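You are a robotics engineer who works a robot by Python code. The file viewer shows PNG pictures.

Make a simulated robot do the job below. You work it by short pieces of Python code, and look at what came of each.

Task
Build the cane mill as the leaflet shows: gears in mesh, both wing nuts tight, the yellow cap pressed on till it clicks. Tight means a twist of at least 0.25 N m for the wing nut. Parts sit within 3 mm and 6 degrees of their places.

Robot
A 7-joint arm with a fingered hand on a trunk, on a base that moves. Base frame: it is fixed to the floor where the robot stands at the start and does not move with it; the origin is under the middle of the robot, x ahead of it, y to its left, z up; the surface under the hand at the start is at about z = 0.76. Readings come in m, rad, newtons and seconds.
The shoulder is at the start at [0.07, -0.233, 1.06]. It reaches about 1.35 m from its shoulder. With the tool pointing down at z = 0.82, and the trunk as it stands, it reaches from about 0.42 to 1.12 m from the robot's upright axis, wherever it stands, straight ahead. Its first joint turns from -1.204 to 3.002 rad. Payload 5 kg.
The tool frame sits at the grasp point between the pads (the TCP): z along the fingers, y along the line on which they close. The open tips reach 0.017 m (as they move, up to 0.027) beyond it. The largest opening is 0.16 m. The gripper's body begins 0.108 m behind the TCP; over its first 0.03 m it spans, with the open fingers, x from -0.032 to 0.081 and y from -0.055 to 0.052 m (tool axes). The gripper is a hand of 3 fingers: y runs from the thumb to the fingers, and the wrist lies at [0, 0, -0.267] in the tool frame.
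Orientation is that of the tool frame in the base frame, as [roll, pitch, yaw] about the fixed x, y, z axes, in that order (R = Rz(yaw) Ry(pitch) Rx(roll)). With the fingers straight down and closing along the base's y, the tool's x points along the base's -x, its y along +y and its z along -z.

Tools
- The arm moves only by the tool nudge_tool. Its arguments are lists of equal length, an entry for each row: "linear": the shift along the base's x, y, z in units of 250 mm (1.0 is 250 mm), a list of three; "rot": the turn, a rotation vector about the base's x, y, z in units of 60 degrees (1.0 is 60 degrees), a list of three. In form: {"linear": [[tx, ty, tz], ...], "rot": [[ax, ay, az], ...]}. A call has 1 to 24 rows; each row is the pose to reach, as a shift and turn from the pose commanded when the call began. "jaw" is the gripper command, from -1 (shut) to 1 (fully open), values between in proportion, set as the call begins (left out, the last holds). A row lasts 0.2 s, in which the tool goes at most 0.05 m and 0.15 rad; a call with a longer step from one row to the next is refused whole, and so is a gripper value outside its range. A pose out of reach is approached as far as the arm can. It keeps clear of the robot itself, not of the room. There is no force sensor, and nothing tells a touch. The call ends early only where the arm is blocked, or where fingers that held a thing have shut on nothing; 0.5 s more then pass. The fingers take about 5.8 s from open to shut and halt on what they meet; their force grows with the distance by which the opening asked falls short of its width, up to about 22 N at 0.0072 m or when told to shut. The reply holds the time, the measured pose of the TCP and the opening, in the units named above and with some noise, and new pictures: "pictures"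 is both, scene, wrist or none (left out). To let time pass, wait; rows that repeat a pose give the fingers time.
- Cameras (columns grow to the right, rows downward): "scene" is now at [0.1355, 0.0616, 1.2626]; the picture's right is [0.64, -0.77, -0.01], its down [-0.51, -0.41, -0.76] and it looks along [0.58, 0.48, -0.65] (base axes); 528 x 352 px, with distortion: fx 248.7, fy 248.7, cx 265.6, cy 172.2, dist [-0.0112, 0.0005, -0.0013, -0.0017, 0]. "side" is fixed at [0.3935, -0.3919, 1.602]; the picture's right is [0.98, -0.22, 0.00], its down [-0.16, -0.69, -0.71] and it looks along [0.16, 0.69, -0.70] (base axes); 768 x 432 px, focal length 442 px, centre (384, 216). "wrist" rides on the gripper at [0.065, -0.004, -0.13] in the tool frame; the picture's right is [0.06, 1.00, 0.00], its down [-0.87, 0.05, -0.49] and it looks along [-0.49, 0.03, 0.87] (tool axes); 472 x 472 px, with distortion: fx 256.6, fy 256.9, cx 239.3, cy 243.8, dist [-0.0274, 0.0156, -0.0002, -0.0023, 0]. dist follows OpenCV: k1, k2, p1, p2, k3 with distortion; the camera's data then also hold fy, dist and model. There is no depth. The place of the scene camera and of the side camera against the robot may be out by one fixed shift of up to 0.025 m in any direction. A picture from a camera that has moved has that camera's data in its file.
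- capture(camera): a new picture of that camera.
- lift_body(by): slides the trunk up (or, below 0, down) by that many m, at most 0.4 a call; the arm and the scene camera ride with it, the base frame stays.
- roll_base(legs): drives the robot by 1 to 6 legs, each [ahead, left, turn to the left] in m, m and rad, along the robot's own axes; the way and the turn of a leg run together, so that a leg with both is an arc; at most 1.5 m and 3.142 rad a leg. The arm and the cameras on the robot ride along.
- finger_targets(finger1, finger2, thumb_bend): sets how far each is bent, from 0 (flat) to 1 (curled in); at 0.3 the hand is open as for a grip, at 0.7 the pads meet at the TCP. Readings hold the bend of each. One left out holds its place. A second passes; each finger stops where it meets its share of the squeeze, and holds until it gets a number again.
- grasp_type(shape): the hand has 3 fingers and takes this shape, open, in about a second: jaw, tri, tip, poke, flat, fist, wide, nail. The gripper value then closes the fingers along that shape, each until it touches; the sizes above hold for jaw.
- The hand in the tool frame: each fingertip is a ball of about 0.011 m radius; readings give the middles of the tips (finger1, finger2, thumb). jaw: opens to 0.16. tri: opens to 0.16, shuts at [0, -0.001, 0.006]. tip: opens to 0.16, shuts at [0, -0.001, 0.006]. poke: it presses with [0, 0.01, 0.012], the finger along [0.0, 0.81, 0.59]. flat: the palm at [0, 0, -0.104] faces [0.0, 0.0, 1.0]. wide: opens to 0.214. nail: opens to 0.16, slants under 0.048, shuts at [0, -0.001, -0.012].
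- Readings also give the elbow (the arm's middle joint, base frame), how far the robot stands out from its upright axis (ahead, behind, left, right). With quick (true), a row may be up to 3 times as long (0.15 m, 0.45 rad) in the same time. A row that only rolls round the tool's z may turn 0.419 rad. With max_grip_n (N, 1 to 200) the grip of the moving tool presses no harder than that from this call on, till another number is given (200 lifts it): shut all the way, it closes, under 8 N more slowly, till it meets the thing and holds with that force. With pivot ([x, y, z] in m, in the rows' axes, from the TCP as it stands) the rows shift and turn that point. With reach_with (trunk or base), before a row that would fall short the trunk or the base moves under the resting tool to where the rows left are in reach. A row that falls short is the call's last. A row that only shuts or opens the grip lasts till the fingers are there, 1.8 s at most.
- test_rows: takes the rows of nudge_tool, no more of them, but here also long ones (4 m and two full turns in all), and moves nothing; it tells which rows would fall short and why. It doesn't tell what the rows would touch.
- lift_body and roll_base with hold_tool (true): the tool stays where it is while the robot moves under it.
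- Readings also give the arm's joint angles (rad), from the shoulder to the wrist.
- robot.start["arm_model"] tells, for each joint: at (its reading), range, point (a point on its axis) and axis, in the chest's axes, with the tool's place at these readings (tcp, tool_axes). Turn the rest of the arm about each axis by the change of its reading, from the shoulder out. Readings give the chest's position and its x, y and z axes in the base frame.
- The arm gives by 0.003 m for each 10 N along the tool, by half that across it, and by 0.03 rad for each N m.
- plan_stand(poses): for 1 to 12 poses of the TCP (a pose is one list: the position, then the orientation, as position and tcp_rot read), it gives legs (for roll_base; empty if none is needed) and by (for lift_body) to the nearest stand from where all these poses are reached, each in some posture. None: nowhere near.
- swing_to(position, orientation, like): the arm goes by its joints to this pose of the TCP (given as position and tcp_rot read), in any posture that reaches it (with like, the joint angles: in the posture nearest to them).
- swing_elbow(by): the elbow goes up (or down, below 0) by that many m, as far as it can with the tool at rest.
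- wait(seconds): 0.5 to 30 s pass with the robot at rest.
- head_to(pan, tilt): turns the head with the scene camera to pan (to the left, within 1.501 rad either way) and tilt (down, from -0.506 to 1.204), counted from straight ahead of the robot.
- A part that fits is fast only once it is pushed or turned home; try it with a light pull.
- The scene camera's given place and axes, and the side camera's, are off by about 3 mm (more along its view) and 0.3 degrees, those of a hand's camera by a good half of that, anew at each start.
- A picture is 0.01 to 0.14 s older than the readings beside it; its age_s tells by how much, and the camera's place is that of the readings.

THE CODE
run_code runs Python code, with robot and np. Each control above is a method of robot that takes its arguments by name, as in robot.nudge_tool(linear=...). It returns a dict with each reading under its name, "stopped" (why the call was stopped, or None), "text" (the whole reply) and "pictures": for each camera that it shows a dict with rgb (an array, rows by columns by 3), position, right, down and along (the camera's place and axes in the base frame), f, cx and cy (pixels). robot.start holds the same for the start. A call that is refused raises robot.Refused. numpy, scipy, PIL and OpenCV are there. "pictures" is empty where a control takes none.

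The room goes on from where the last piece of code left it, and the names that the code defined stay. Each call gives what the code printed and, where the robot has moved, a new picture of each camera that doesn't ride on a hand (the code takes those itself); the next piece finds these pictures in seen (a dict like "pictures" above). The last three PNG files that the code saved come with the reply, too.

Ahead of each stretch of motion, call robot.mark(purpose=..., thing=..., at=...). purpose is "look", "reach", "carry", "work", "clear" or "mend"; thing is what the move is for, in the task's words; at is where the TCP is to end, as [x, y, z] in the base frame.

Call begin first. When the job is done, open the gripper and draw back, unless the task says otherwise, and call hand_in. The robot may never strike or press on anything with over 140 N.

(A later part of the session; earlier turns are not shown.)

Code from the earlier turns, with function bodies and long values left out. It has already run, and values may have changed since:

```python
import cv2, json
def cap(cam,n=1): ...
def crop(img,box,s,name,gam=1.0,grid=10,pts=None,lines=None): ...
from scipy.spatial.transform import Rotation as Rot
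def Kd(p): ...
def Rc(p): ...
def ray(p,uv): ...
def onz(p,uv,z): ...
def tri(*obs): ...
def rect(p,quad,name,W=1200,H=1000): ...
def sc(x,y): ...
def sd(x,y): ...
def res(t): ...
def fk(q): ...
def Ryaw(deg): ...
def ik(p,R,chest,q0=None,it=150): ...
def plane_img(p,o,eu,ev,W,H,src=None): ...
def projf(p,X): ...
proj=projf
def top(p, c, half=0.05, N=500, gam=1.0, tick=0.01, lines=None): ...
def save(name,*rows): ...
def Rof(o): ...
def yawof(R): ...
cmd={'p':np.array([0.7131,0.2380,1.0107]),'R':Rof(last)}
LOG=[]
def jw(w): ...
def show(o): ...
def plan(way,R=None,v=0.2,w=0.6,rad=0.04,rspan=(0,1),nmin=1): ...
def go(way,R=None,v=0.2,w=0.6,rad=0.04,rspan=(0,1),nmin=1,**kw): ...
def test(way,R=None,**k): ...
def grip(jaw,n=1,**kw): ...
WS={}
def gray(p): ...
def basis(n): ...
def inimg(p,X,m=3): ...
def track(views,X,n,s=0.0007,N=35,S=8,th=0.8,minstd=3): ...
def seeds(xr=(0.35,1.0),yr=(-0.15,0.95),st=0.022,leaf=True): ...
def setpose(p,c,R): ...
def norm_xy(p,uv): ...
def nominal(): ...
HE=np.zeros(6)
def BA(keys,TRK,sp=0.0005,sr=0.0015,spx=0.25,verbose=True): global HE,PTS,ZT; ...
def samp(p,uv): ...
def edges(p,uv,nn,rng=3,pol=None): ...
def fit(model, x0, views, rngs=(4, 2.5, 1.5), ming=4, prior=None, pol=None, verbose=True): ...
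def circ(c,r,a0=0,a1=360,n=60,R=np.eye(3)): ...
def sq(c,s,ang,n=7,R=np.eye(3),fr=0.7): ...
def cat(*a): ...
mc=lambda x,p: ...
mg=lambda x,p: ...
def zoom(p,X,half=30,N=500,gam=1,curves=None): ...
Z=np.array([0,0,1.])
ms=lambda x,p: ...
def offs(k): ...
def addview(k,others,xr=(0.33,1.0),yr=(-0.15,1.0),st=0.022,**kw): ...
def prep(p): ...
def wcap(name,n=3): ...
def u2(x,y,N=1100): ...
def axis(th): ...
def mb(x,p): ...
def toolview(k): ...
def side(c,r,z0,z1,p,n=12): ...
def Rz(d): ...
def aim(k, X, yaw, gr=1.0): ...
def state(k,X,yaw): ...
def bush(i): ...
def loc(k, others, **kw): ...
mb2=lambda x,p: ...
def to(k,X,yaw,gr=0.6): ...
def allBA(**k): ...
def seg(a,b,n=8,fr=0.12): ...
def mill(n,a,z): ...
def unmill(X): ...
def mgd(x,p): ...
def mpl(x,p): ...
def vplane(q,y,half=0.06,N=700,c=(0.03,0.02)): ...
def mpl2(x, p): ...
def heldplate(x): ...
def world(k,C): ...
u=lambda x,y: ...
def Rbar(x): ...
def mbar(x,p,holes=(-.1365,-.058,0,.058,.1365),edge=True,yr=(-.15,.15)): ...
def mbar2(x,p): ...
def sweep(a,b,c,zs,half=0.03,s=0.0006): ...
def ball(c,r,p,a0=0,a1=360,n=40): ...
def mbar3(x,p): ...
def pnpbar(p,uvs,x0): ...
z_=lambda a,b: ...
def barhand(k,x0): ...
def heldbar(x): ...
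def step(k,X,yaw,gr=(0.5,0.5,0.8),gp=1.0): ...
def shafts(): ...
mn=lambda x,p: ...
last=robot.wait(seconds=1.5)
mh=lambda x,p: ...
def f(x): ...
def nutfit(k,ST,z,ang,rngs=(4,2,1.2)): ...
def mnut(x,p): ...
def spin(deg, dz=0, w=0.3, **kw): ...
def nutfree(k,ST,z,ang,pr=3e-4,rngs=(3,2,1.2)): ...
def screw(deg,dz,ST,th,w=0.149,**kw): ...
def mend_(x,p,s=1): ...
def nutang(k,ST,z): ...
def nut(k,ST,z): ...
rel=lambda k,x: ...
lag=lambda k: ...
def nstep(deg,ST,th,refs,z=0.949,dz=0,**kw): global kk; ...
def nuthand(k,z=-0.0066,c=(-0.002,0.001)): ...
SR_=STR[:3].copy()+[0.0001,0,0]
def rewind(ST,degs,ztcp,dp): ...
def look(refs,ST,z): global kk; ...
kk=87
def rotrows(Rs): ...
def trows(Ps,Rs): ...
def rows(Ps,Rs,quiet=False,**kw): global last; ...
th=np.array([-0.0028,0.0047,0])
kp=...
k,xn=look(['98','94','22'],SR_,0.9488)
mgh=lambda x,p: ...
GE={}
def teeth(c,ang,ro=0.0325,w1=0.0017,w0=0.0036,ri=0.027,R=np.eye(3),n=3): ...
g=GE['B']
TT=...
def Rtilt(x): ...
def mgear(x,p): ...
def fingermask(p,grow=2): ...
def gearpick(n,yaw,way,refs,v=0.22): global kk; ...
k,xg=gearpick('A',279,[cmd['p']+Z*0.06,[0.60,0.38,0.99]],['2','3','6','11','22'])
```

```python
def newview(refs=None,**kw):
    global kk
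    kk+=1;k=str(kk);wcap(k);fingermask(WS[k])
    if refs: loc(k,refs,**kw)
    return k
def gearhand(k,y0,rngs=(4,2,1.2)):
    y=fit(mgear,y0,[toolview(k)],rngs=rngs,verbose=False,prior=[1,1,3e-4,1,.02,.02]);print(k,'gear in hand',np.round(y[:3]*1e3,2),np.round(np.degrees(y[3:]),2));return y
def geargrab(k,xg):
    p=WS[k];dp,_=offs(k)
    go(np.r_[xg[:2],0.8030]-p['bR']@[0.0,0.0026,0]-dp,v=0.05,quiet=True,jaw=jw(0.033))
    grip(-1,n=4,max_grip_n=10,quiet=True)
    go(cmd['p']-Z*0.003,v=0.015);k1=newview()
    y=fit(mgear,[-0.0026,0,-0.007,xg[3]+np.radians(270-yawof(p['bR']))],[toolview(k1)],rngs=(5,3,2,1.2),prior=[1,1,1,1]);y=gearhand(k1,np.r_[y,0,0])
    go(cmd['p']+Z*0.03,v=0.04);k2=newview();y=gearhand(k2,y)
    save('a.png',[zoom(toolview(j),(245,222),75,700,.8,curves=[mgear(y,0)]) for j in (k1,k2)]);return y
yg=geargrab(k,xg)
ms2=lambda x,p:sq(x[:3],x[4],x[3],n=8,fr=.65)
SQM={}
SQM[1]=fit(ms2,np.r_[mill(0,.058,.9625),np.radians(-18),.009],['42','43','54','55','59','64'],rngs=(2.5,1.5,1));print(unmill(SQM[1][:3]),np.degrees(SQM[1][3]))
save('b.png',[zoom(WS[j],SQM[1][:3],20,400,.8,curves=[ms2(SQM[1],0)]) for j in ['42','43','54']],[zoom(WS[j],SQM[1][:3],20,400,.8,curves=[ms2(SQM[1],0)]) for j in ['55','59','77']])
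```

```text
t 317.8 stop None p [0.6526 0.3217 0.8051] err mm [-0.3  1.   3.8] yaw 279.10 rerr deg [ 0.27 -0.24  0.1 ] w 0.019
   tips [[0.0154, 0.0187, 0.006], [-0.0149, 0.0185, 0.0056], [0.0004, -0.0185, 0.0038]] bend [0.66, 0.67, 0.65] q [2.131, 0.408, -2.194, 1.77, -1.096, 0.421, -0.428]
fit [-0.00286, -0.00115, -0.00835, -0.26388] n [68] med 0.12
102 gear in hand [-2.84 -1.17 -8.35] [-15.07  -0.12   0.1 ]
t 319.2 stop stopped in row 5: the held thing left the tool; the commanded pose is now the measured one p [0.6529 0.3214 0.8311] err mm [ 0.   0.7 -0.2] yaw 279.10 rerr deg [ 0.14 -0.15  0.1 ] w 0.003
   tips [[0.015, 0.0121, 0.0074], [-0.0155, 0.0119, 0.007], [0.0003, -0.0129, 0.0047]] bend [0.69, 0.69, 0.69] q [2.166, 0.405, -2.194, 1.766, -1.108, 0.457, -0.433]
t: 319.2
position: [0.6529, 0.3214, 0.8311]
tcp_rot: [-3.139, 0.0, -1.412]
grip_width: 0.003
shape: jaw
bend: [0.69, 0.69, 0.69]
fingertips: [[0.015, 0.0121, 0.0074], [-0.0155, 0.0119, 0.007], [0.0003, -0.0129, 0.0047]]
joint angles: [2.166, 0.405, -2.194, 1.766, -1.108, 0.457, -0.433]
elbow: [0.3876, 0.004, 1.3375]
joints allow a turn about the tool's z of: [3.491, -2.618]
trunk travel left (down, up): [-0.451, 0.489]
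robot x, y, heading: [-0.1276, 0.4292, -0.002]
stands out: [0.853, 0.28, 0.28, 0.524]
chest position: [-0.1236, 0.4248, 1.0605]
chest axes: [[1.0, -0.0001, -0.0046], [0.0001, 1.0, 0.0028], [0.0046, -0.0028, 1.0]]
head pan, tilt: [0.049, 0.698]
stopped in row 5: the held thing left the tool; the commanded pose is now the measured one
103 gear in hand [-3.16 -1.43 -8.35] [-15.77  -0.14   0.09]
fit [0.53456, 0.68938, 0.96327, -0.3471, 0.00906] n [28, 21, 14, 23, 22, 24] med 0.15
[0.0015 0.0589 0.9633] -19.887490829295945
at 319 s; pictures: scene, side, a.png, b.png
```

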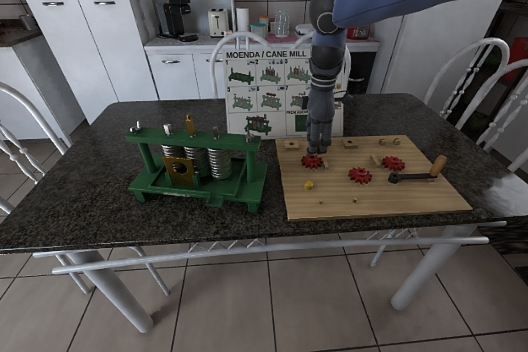

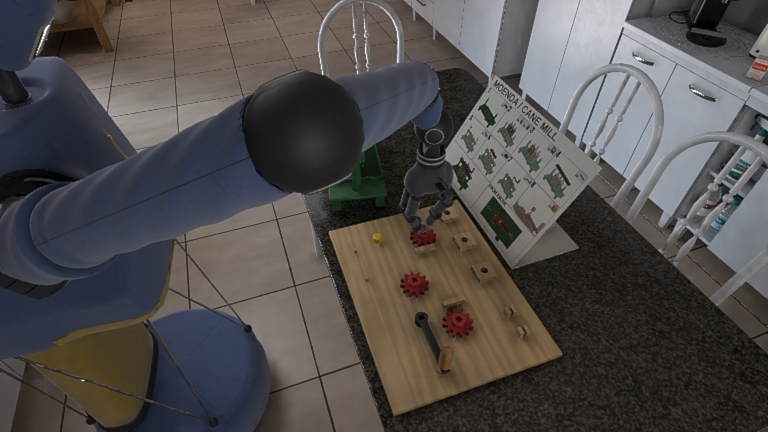

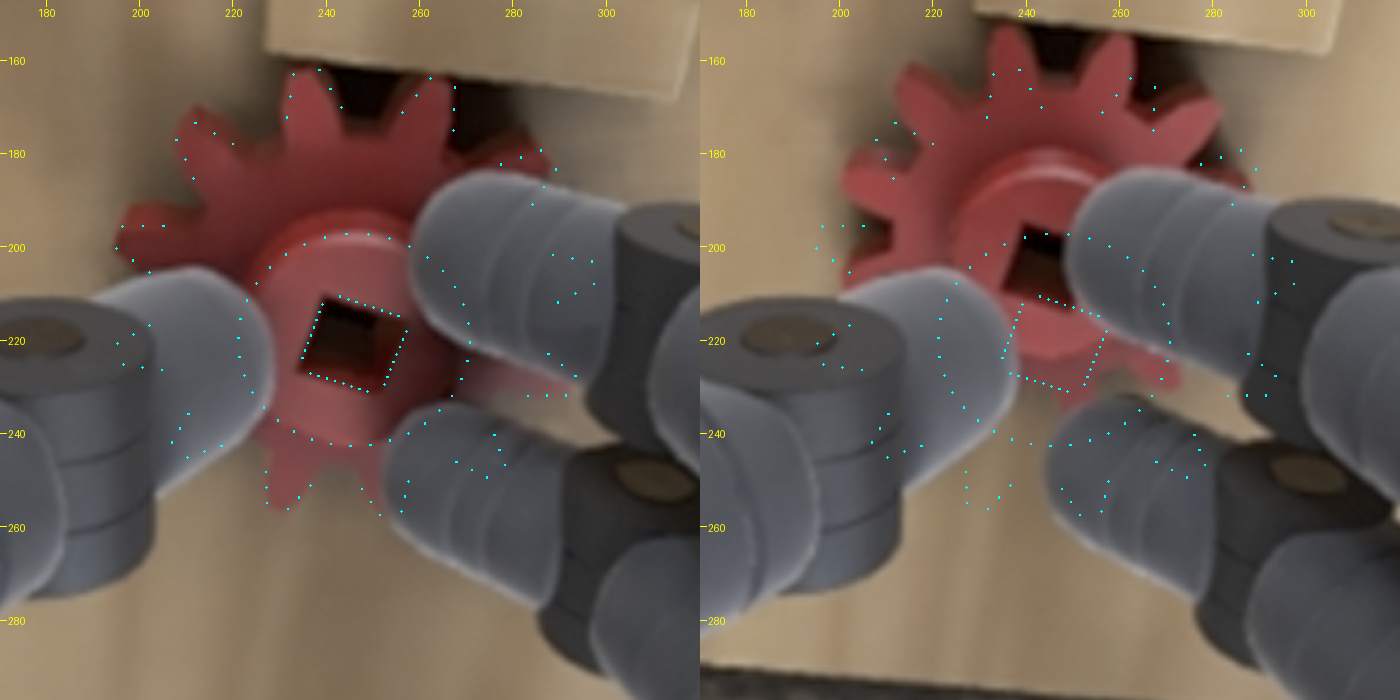

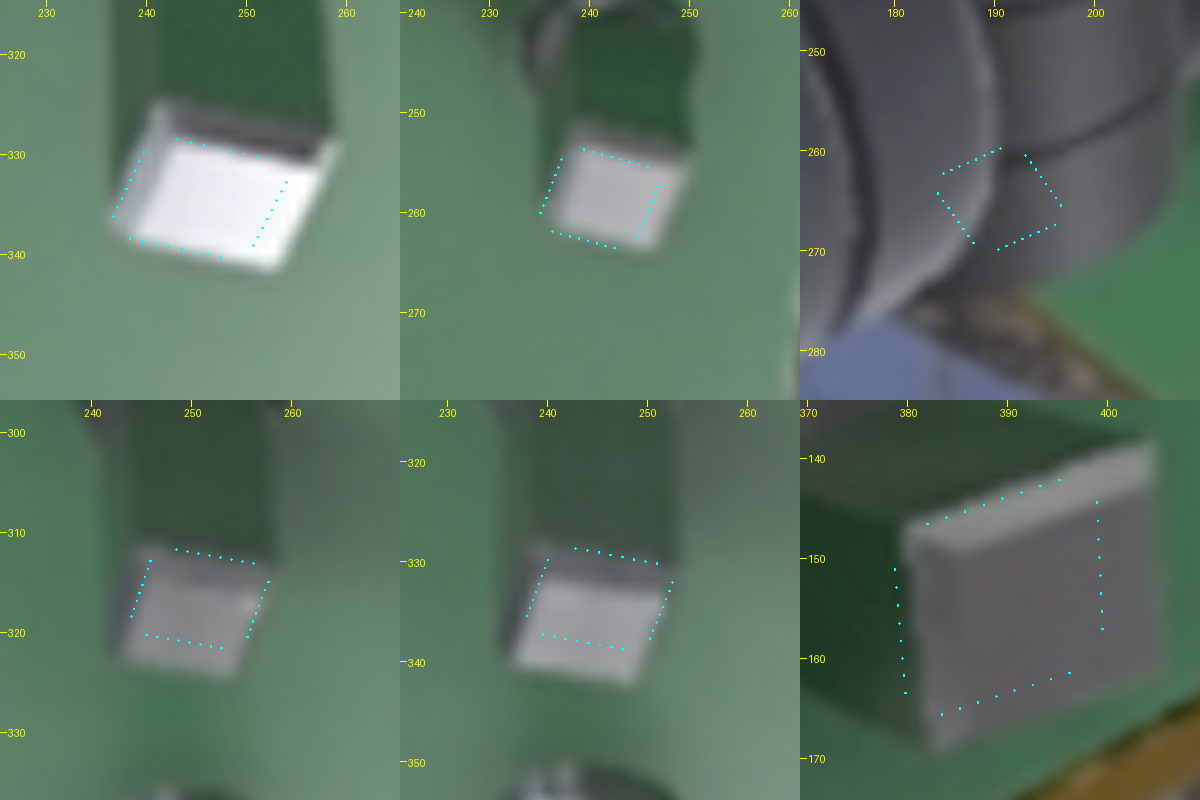

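```python
import inspect
cmd['p']=np.array(last['position']); cmd['R']=Rof(last)
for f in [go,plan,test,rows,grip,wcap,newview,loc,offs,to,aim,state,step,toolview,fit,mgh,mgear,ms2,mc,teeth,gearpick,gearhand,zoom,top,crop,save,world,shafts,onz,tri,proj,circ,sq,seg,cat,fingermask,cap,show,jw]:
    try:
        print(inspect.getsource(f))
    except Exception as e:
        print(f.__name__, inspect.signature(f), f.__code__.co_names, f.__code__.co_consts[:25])
print(last['text'])
```

```text
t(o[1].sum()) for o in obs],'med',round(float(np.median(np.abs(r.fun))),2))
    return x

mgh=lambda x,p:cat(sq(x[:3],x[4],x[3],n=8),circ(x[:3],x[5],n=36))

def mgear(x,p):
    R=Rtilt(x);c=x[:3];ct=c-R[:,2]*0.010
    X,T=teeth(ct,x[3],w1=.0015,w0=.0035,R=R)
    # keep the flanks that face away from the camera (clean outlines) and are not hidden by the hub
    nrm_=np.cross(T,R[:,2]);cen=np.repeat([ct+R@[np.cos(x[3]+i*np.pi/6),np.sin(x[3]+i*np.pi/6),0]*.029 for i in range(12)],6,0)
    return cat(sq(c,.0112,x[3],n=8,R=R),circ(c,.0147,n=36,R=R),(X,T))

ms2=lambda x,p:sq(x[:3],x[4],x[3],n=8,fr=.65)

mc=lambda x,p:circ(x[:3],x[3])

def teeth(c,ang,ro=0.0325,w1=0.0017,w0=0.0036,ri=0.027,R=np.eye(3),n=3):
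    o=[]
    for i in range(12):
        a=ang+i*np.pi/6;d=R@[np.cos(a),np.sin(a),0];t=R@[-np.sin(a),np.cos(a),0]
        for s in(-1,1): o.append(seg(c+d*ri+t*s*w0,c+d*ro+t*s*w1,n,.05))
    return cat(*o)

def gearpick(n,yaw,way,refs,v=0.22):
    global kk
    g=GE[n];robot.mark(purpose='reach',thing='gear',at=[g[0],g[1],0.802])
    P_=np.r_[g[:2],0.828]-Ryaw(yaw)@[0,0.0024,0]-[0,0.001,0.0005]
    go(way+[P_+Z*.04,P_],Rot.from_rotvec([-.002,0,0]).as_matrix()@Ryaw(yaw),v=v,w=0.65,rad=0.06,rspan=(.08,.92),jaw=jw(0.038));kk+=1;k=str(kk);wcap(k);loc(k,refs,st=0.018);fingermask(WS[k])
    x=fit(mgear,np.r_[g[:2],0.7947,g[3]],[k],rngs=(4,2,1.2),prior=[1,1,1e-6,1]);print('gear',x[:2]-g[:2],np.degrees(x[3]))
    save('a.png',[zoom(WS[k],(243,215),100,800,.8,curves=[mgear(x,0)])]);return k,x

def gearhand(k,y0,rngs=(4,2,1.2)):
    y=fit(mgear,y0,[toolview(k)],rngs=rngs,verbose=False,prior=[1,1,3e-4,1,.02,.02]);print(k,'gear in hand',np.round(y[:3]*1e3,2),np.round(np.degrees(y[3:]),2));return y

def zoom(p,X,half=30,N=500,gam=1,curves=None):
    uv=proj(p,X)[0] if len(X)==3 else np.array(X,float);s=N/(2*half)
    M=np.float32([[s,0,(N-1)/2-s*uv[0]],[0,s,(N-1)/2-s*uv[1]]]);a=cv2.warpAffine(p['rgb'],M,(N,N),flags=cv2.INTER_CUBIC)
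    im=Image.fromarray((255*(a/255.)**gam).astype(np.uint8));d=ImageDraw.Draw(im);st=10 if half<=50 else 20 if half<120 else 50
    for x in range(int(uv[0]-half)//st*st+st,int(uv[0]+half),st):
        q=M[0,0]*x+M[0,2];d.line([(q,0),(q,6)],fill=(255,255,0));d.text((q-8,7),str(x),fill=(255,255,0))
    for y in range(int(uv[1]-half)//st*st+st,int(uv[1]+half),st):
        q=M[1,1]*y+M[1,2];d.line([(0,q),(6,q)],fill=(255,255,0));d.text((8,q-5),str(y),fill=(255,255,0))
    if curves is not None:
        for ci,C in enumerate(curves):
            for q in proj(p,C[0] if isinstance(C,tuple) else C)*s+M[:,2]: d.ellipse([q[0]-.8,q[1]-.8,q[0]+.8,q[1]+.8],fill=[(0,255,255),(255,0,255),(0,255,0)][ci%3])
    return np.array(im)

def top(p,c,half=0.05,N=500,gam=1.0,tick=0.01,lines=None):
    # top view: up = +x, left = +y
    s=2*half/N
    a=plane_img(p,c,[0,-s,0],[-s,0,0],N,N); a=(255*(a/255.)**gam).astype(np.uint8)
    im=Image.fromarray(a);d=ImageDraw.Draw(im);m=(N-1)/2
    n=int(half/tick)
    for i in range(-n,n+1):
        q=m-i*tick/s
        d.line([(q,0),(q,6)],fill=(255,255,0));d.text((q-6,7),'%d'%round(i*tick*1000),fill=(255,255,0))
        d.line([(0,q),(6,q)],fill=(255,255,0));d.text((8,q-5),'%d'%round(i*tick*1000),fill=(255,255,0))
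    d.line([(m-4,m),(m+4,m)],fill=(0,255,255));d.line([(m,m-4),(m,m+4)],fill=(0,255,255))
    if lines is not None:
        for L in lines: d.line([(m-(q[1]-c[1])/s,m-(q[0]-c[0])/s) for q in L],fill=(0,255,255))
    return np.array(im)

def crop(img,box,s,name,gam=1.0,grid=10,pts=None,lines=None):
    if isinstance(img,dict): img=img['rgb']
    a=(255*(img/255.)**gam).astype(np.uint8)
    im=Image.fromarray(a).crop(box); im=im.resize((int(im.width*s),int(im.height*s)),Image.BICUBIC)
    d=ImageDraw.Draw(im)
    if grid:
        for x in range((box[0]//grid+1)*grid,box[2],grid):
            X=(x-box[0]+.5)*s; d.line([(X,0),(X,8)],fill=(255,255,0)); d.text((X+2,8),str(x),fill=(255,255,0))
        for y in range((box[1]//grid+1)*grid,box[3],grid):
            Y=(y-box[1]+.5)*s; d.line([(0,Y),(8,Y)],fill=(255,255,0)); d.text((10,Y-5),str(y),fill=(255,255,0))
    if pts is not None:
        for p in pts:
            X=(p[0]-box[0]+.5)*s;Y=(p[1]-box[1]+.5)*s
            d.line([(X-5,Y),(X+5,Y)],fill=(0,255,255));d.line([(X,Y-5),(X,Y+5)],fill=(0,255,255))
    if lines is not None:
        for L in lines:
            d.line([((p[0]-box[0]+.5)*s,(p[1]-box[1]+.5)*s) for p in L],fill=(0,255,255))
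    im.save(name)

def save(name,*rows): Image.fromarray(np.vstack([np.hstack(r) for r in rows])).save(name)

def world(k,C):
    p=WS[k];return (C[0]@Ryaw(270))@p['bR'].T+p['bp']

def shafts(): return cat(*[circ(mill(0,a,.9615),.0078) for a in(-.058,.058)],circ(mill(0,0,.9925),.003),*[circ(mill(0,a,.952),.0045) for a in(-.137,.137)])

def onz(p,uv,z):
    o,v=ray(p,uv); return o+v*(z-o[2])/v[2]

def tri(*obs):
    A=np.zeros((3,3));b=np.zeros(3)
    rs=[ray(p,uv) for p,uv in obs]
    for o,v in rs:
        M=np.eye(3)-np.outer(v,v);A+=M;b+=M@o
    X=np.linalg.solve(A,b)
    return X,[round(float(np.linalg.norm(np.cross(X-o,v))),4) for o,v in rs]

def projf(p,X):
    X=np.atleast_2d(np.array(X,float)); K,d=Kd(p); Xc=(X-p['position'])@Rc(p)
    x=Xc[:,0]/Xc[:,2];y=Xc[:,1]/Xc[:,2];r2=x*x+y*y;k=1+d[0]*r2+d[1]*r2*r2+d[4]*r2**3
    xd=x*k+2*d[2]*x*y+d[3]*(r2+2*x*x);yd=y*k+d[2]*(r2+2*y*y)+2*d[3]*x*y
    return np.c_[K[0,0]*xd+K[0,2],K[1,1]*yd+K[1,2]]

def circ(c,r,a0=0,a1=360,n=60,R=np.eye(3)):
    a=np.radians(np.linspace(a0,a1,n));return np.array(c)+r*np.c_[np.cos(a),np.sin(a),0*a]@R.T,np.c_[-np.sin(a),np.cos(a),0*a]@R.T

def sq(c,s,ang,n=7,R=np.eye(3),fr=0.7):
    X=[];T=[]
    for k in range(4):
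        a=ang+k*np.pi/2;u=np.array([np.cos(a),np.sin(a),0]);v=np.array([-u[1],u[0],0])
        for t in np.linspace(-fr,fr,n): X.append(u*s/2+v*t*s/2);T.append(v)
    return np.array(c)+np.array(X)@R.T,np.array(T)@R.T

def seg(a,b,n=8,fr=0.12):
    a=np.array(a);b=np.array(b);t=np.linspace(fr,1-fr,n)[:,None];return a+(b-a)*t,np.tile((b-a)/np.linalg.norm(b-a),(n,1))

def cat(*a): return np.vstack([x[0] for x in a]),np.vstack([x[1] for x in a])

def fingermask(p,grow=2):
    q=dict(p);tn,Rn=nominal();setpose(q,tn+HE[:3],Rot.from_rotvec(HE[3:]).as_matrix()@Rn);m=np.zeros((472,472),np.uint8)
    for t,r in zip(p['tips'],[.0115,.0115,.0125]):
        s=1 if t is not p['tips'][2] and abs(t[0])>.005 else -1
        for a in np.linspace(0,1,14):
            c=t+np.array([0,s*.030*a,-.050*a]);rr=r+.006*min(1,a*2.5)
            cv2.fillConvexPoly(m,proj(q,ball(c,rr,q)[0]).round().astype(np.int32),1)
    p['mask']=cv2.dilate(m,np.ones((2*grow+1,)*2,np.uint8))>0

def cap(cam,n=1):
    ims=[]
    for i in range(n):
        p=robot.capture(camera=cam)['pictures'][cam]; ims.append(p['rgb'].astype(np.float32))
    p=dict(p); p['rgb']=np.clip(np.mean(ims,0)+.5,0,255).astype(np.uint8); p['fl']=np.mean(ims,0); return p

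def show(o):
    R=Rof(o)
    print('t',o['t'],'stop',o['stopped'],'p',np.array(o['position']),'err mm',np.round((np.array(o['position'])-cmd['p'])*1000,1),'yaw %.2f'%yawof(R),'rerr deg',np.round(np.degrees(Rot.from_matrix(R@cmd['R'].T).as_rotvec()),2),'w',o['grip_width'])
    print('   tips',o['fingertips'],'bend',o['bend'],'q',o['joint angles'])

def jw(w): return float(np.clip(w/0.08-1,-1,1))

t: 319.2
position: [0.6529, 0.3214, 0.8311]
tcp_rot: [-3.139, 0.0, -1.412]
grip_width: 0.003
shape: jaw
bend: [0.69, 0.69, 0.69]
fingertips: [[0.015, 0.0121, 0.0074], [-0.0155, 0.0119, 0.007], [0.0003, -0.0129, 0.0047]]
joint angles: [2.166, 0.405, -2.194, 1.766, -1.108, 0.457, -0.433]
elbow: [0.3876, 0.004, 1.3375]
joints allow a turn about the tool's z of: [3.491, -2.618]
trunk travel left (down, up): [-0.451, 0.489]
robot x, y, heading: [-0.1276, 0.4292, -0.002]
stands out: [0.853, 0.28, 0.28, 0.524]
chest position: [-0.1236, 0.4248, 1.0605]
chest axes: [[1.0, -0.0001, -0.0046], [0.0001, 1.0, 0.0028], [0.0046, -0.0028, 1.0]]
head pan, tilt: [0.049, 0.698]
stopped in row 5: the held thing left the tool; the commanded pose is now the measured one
at 319 s; pictures: none, as the robot has not moved
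```

```python
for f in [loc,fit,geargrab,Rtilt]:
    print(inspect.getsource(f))
kk+=1;k=str(kk);wcap(k);loc(k,['2','3','6','33','44'],st=0.018)
save('a.png',[zoom(WS[k],(236,236),236,900,.8)])
print(kk)
save('b.png',[zoom(WS['101'],(243,215),120,600,.8),zoom(WS['102'],(243,235),120,600,.8),zoom(WS['103'],(243,235),120,600,.8)])
```

```text
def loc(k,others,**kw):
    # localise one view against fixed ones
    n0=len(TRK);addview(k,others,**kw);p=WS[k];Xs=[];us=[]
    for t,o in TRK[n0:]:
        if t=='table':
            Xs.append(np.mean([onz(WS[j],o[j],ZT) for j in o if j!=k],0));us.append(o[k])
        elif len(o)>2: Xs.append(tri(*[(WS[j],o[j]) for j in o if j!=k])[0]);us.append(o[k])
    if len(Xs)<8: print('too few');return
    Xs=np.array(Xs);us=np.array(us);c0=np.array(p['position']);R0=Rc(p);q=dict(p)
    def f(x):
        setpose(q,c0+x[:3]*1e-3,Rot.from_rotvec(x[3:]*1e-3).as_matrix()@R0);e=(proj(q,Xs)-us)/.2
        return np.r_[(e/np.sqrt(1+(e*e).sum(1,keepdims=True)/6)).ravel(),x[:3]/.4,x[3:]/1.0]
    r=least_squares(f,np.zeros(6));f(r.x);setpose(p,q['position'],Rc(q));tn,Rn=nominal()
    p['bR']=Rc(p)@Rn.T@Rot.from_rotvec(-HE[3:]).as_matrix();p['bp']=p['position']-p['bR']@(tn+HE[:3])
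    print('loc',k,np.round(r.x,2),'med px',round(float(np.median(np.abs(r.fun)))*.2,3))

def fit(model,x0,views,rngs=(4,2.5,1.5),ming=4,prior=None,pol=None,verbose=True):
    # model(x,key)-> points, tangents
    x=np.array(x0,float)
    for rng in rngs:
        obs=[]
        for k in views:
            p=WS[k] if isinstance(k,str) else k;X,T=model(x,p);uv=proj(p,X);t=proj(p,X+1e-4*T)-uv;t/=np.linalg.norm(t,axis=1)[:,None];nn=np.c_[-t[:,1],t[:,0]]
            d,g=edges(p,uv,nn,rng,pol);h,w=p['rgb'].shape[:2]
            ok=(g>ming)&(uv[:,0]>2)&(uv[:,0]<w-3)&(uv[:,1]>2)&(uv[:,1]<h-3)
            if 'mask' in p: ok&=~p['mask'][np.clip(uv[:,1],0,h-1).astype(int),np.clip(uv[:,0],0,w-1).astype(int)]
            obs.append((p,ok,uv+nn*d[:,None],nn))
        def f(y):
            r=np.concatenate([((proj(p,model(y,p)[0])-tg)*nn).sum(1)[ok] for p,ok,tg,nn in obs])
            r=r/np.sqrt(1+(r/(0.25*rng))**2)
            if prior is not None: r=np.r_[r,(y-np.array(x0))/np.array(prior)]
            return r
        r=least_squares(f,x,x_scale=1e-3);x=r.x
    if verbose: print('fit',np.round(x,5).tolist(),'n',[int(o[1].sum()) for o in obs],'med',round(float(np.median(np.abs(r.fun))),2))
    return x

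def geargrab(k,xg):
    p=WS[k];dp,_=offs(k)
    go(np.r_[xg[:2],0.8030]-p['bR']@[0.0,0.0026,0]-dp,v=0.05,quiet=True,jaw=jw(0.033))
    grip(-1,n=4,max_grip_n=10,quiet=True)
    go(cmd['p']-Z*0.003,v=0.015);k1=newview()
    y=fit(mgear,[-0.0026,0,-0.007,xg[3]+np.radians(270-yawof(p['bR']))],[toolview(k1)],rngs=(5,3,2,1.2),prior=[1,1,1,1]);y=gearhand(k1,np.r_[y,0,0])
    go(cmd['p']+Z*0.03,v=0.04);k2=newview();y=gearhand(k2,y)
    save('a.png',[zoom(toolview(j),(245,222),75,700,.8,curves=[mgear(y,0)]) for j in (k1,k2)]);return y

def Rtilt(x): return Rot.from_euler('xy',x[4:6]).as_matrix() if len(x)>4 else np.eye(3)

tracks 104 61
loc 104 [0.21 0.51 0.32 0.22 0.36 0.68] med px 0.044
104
at 319 s; pictures: a.png, b.png
```

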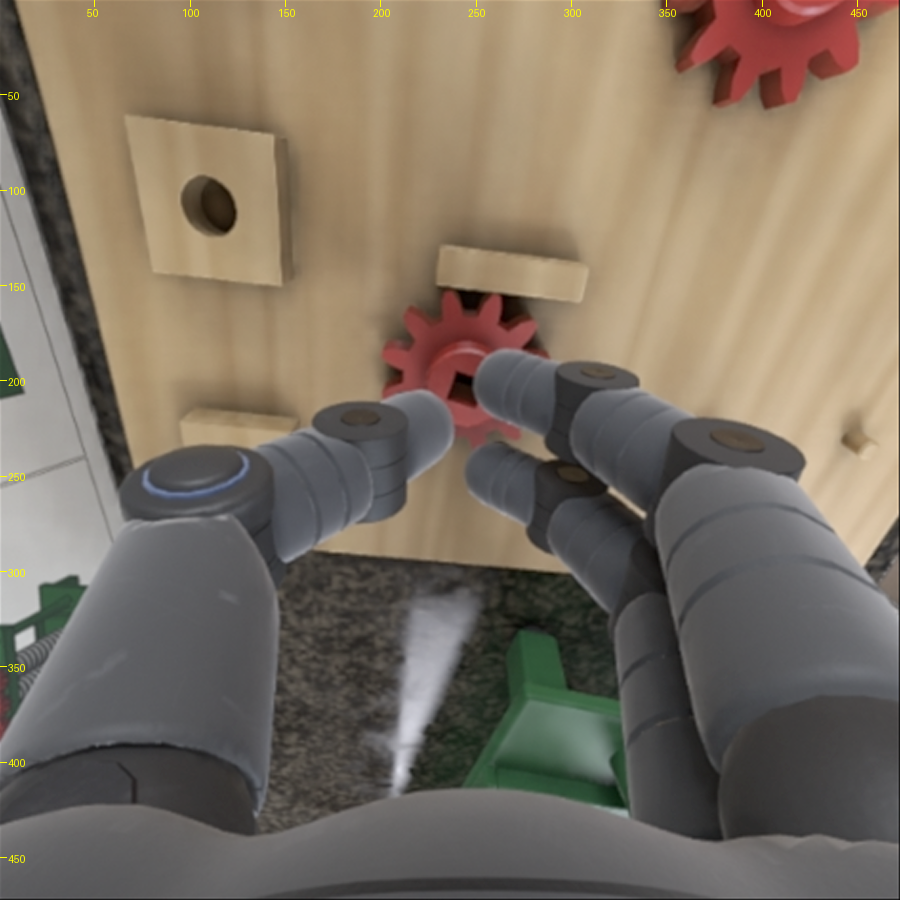

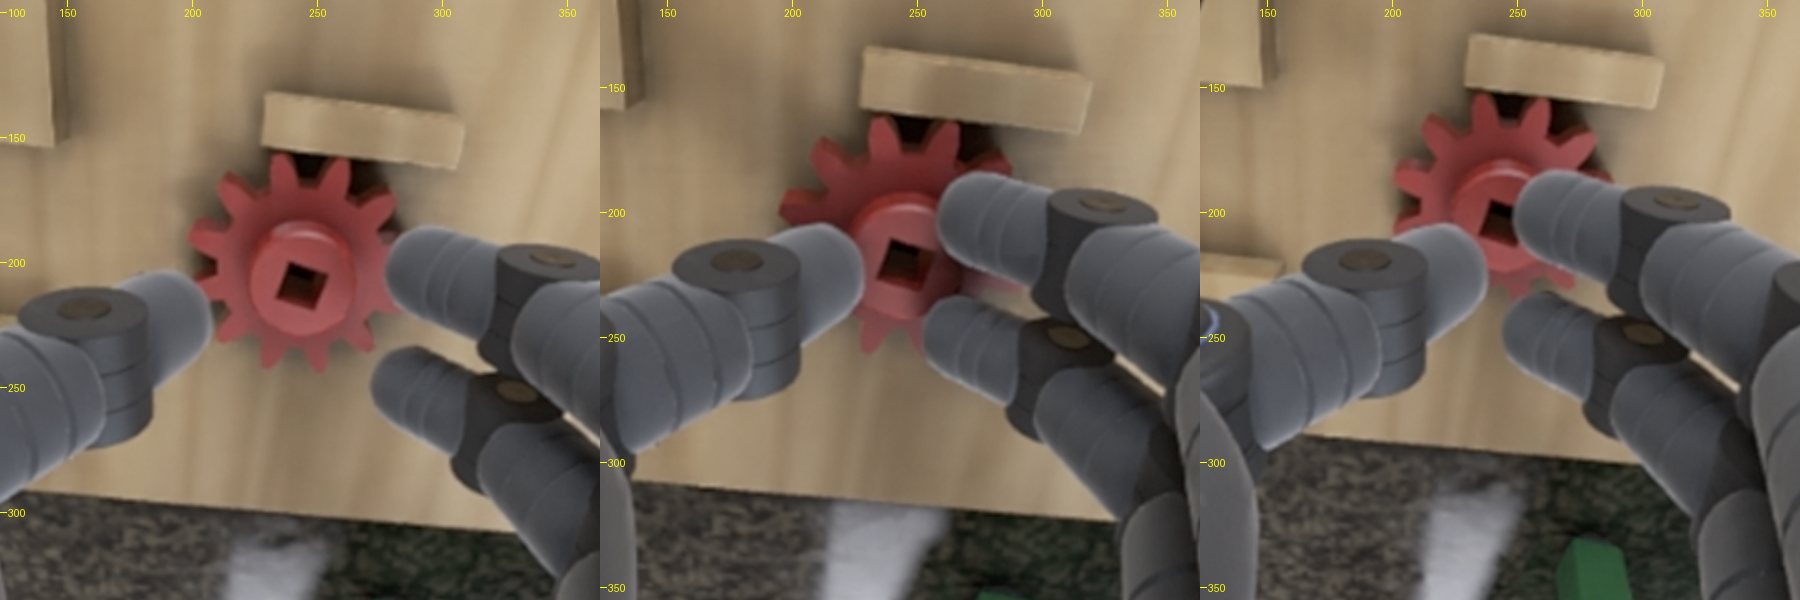

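```python
g=GE['A'];robot.mark(purpose='mend',thing='gear',at=[g[0],g[1],0.7903])
print(offs('104')[0],np.degrees(Rot.from_matrix(WS['104']['bR']@Ryaw(279).T).as_rotvec()))
P_,R_=to('104',[g[0],g[1],0.816],278.8)
go(P_,R_,v=0.02,nmin=12,jaw=jw(0.076))
k=newview(['2','3','6','33','44'],st=0.018)
xg=fit(mgear,np.r_[g[:2],0.7947,g[3]],[k],rngs=(4,2,1.2),prior=[1,1,1e-6,1]);print('gear',xg[:2]-g[:2],np.degrees(xg[3]))
print(WS[k]['bp'],np.degrees(Rot.from_matrix(WS[k]['bR']@Ryaw(279).T).as_rotvec()))
save('a.png',[zoom(WS[k],(243,215),120,900,.8,curves=[mgear(xg,0)])])
```

```text
[-0.0001  0.0004  0.0004] [ 0.1143 -0.1004  0.2132]
t 322.5 stop None p [0.6507 0.3211 0.8172] err mm [0.3 1.1 1.6] yaw 278.70 rerr deg [ 0.25 -0.09 -0.03] w 0.0745
   tips [[0.015, 0.0482, 0.0076], [-0.0146, 0.0479, 0.0064], [0.0004, -0.0492, 0.0045]] bend [0.51, 0.51, 0.52] q [2.147, 0.41, -2.194, 1.775, -1.101, 0.435, -0.421]
tracks 105 70
loc 105 [-0.15 -0.07 -0.9  -0.01  0.58  0.57] med px 0.035
fit [0.65022, 0.32057, 0.7947, -0.10318] n [134] med 0.18
gear [-0.0001  0.0001] -5.91165038786504
[0.6508 0.3203 0.8164] [ 0.174  -0.0553 -0.2793]
at 323 s; pictures: scene, side, a.png
```

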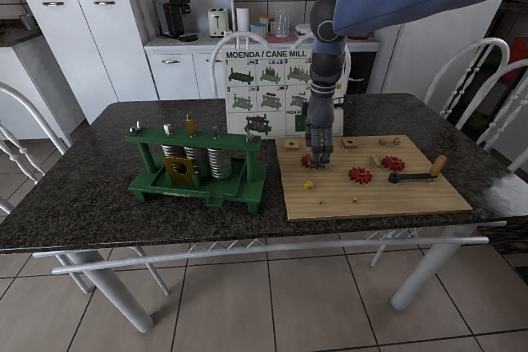

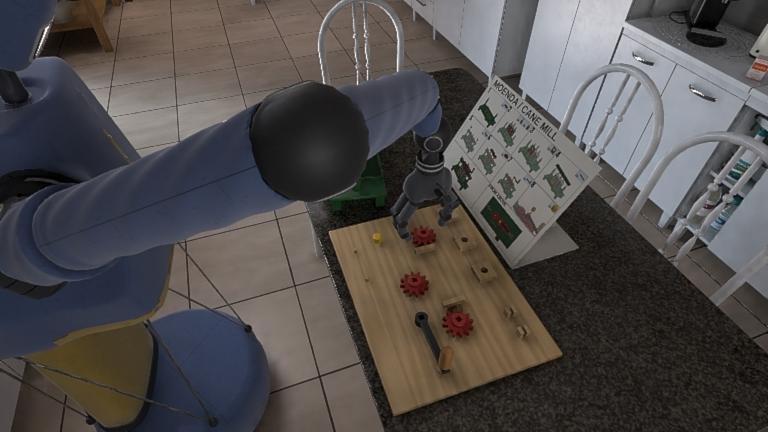

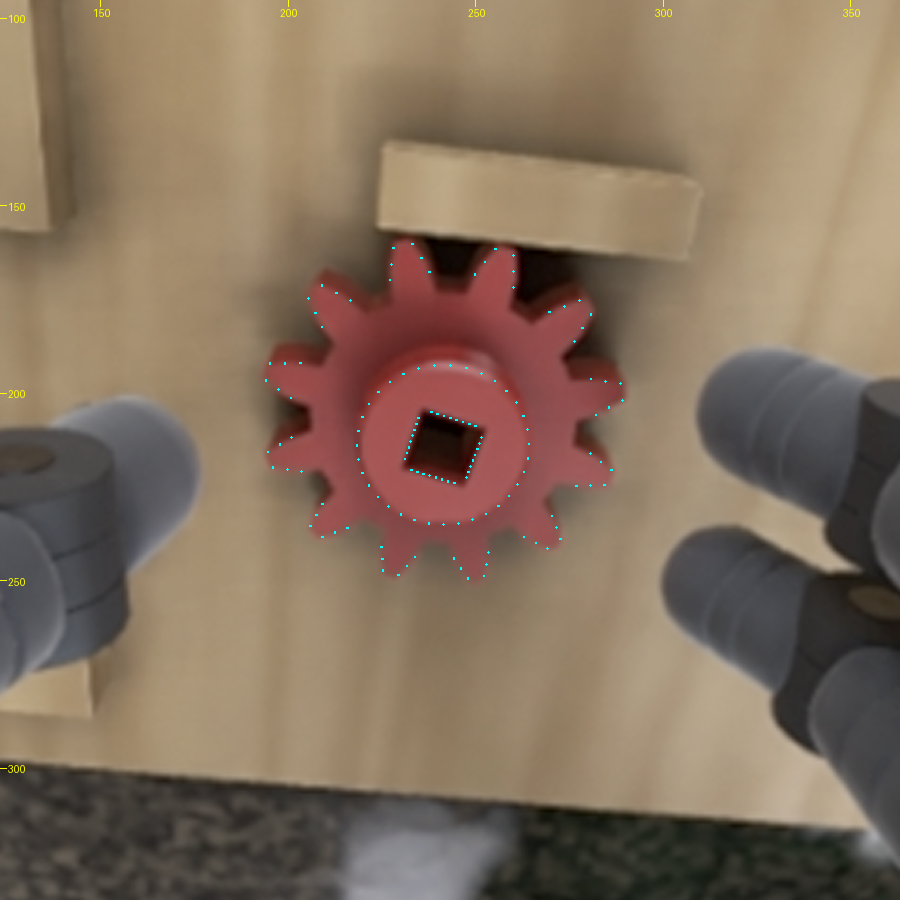

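```python
T=np.array([np.r_[o['grip_width'],np.array(o['fingertips'])[:,2]] for c,o in LOG])
for a,b in[(0,.01),(.01,.02),(.02,.03),(.03,.045),(.045,.06),(.06,.09)]:
    m=(T[:,0]>=a)&(T[:,0]<b)
    if m.any():print(a,b,m.sum(),T[m].mean(0))
Rg=Rot.from_rotvec(np.radians(0.8)*Ryaw(279)@[-1,0,0]).as_matrix()@Ryaw(279.1)
print('thumb dz',(Rg@[0,-.042,0])[2])
P_,R_=to(k,[xg[0],xg[1],0.7908],Rg,gr=0.8)
go(P_,R_,v=0.04)
k=newview(['2','3','6','33','44'],st=0.018);p=WS[k];print(p['bp'],[np.round(p['bp']+p['bR']@t,4) for t in p['tips']])
save('a.png',[zoom(WS[k],(243,225),110,800,.8,curves=[mgear(xg,0)])])
```

```text
0 0.01 31 [0.0069 0.0055 0.0059 0.004 ]
0.01 0.02 34 [0.0121 0.0052 0.006  0.0041]
0.02 0.03 3 [0.0232 0.0056 0.0061 0.0045]
0.03 0.045 30 [0.0361 0.0061 0.0061 0.0047]
0.045 0.06 15 [0.047  0.0063 0.0064 0.0049]
0.06 0.09 17 [0.0746 0.0063 0.0062 0.005 ]
thumb dz -0.00058641068108843
t 323.8 stop None p [0.6497 0.3211 0.7891] err mm [-0.1  0.8 -0.9] yaw 279.10 rerr deg [ 0.13 -0.4  -0.01] w 0.0746
   tips [[0.015, 0.0482, 0.0076], [-0.0146, 0.0479, 0.0064], [0.0004, -0.0492, 0.0045]] bend [0.51, 0.51, 0.51] q [2.114, 0.405, -2.201, 1.773, -1.093, 0.412, -0.424]
tracks 106 40
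loc 106 [ 0.09  0.34  0.27 -0.23  0.49  1.14] med px 0.044
[0.6492 0.3209 0.7904] [array([0.604 , 0.2984, 0.7832]), array([0.5996, 0.3277, 0.7844]), array([0.6978, 0.3284, 0.7854])]
at 324 s; pictures: scene, side, a.png
```

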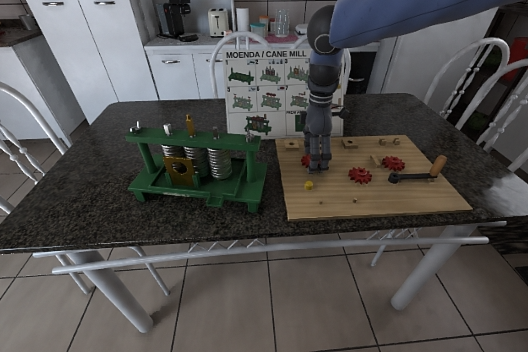

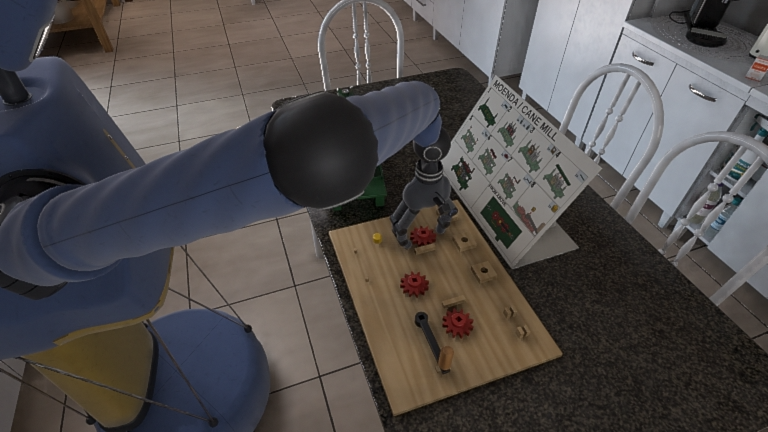

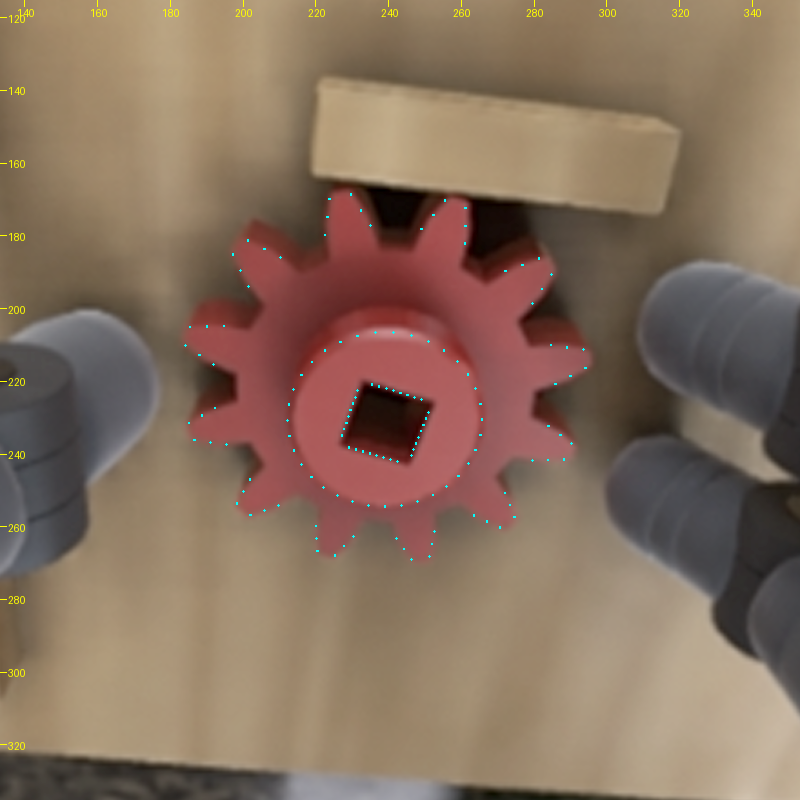

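```python
grip(-1,n=4,max_grip_n=7)
k=newview(['2','3','6','33','44'],st=0.018);p=WS[k];print(p['bp'],[np.round(p['bp']+p['bR']@t,4) for t in p['tips']])
y=gearhand(k,[0.001,0,0.0043,xg[3]+np.radians(270-yawof(p['bR'])),0,0],rngs=(5,3,2,1.2))
save('a.png',[zoom(toolview(k),(243,225),90,800,.8,curves=[mgear(y,0)])])
```

```text
t 325.7 stop None p [0.6496 0.3212 0.7893] err mm [-0.2  0.9 -0.7] yaw 279.21 rerr deg [0.2  0.19 0.1 ] w 0.0543
   tips [[0.0153, 0.037, 0.006], [-0.0151, 0.0358, 0.006], [0.0008, -0.0404, 0.0047]] bend [0.57, 0.57, 0.56] q [2.114, 0.403, -2.201, 1.768, -1.094, 0.421, -0.428]
tracks 107 38
loc 107 [ 0.01  0.34  0.59  0.49  0.23 -0.33] med px 0.028
[0.6494 0.321  0.7906] [array([0.6152, 0.3   , 0.7853]), array([0.6115, 0.3302, 0.7853]), array([0.6893, 0.3267, 0.7852])]
107 gear in hand [ 0.82 -0.64  4.32] [-14.25  -0.07  -0.24]
at 326 s; pictures: scene, side, a.png
```

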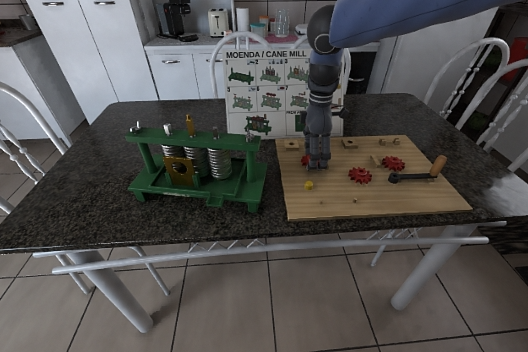

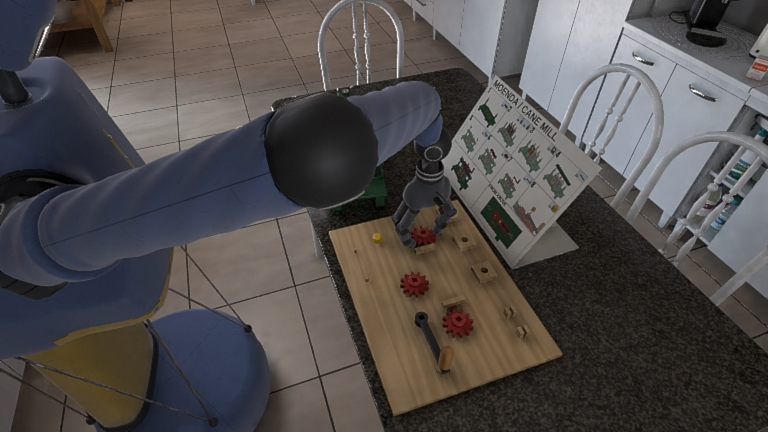

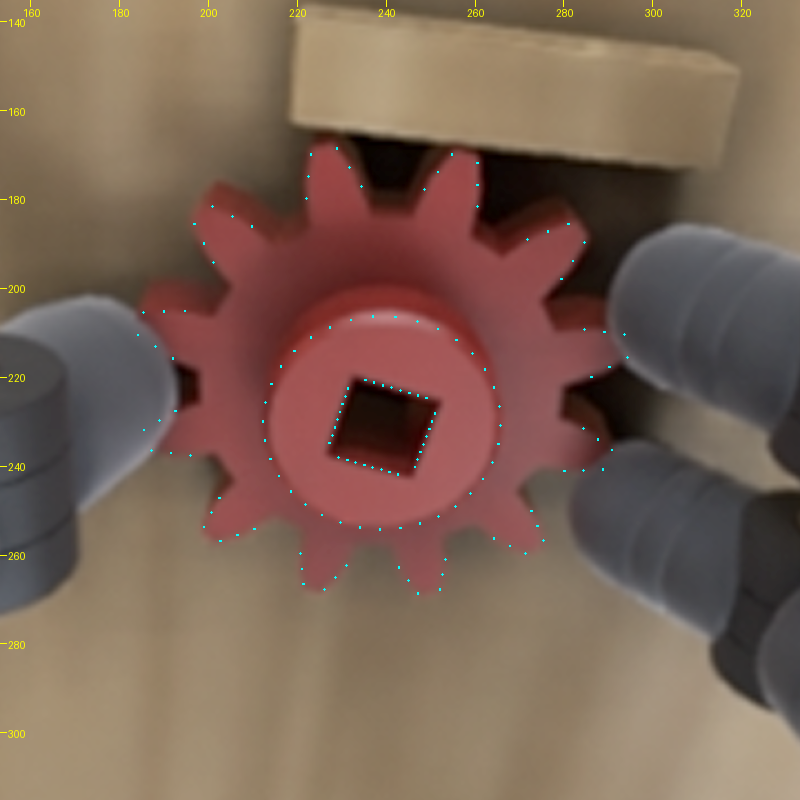

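```python
robot.mark(purpose='carry',thing='gear',at=list(mill(0,0.058,0.957)))
go(cmd['p']+Z*0.025,v=0.04)
k=newview();y=gearhand(k,y)
save('a.png',[zoom(toolview(k),(243,215),100,800,.8,curves=[mgear(y,0)])])
# the left shaft's square, from earlier views
xl=fit(ms2,np.r_[mill(0.0003,0.058,0.9625),np.radians(-18),0.009],['42','43','55','59'],rngs=(1.5,1.2),prior=[1,1,1e-3,1,1e-3])
save('b.png',[zoom(WS[j],xl[:3],22,380,.9,curves=[ms2(xl,0)]) for j in ['42','43','55','59','77']]);print(unmill(xl[:3]),np.degrees(xl[3]))
```

```text
t 326.8 stop stopped in row 4: the held thing left the tool; the commanded pose is now the measured one p [0.6493 0.3202 0.8151] err mm [-0.5 -0.1  0.1] yaw 279.21 rerr deg [0.2  0.19 0.1 ] w 0.038
   tips [[0.0147, 0.0295, 0.0056], [-0.0147, 0.0275, 0.0056], [-0.0003, -0.03, 0.0037]] bend [0.61, 0.61, 0.6] q [2.147, 0.4, -2.201, 1.765, -1.103, 0.456, -0.433]
t: 326.8
position: [0.6493, 0.3202, 0.8151]
tcp_rot: [3.124, 0.001, -1.41]
grip_width: 0.038
shape: jaw
bend: [0.61, 0.61, 0.6]
fingertips: [[0.0147, 0.0295, 0.0056], [-0.0147, 0.0275, 0.0056], [-0.0003, -0.03, 0.0037]]
joint angles: [2.147, 0.4, -2.201, 1.765, -1.103, 0.456, -0.433]
elbow: [0.3958, 0.0037, 1.3322]
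joints allow a turn about the tool's z of: [3.491, -2.618]
trunk travel left (down, up): [-0.452, 0.488]
robot x, y, heading: [-0.1276, 0.4292, -0.002]
stands out: [0.863, 0.28, 0.28, 0.521]
chest position: [-0.1244, 0.4255, 1.0613]
chest axes: [[1.0, -0.0001, -0.0046], [0.0001, 1.0, 0.0028], [0.0046, -0.0028, 1.0]]
head pan, tilt: [0.049, 0.698]
stopped in row 4: the held thing left the tool; the commanded pose is now the measured one
108 gear in hand [ 0.36 -0.5   4.32] [-16.11  -0.04  -0.19]
fit [0.5345, 0.68904, 0.9628, -0.31526, 0.00898] n [27, 22, 23, 22] med 0.14
[0.0015 0.0585 0.9628] -18.063311289866903
at 327 s; pictures: scene, side, a.png, b.png
```

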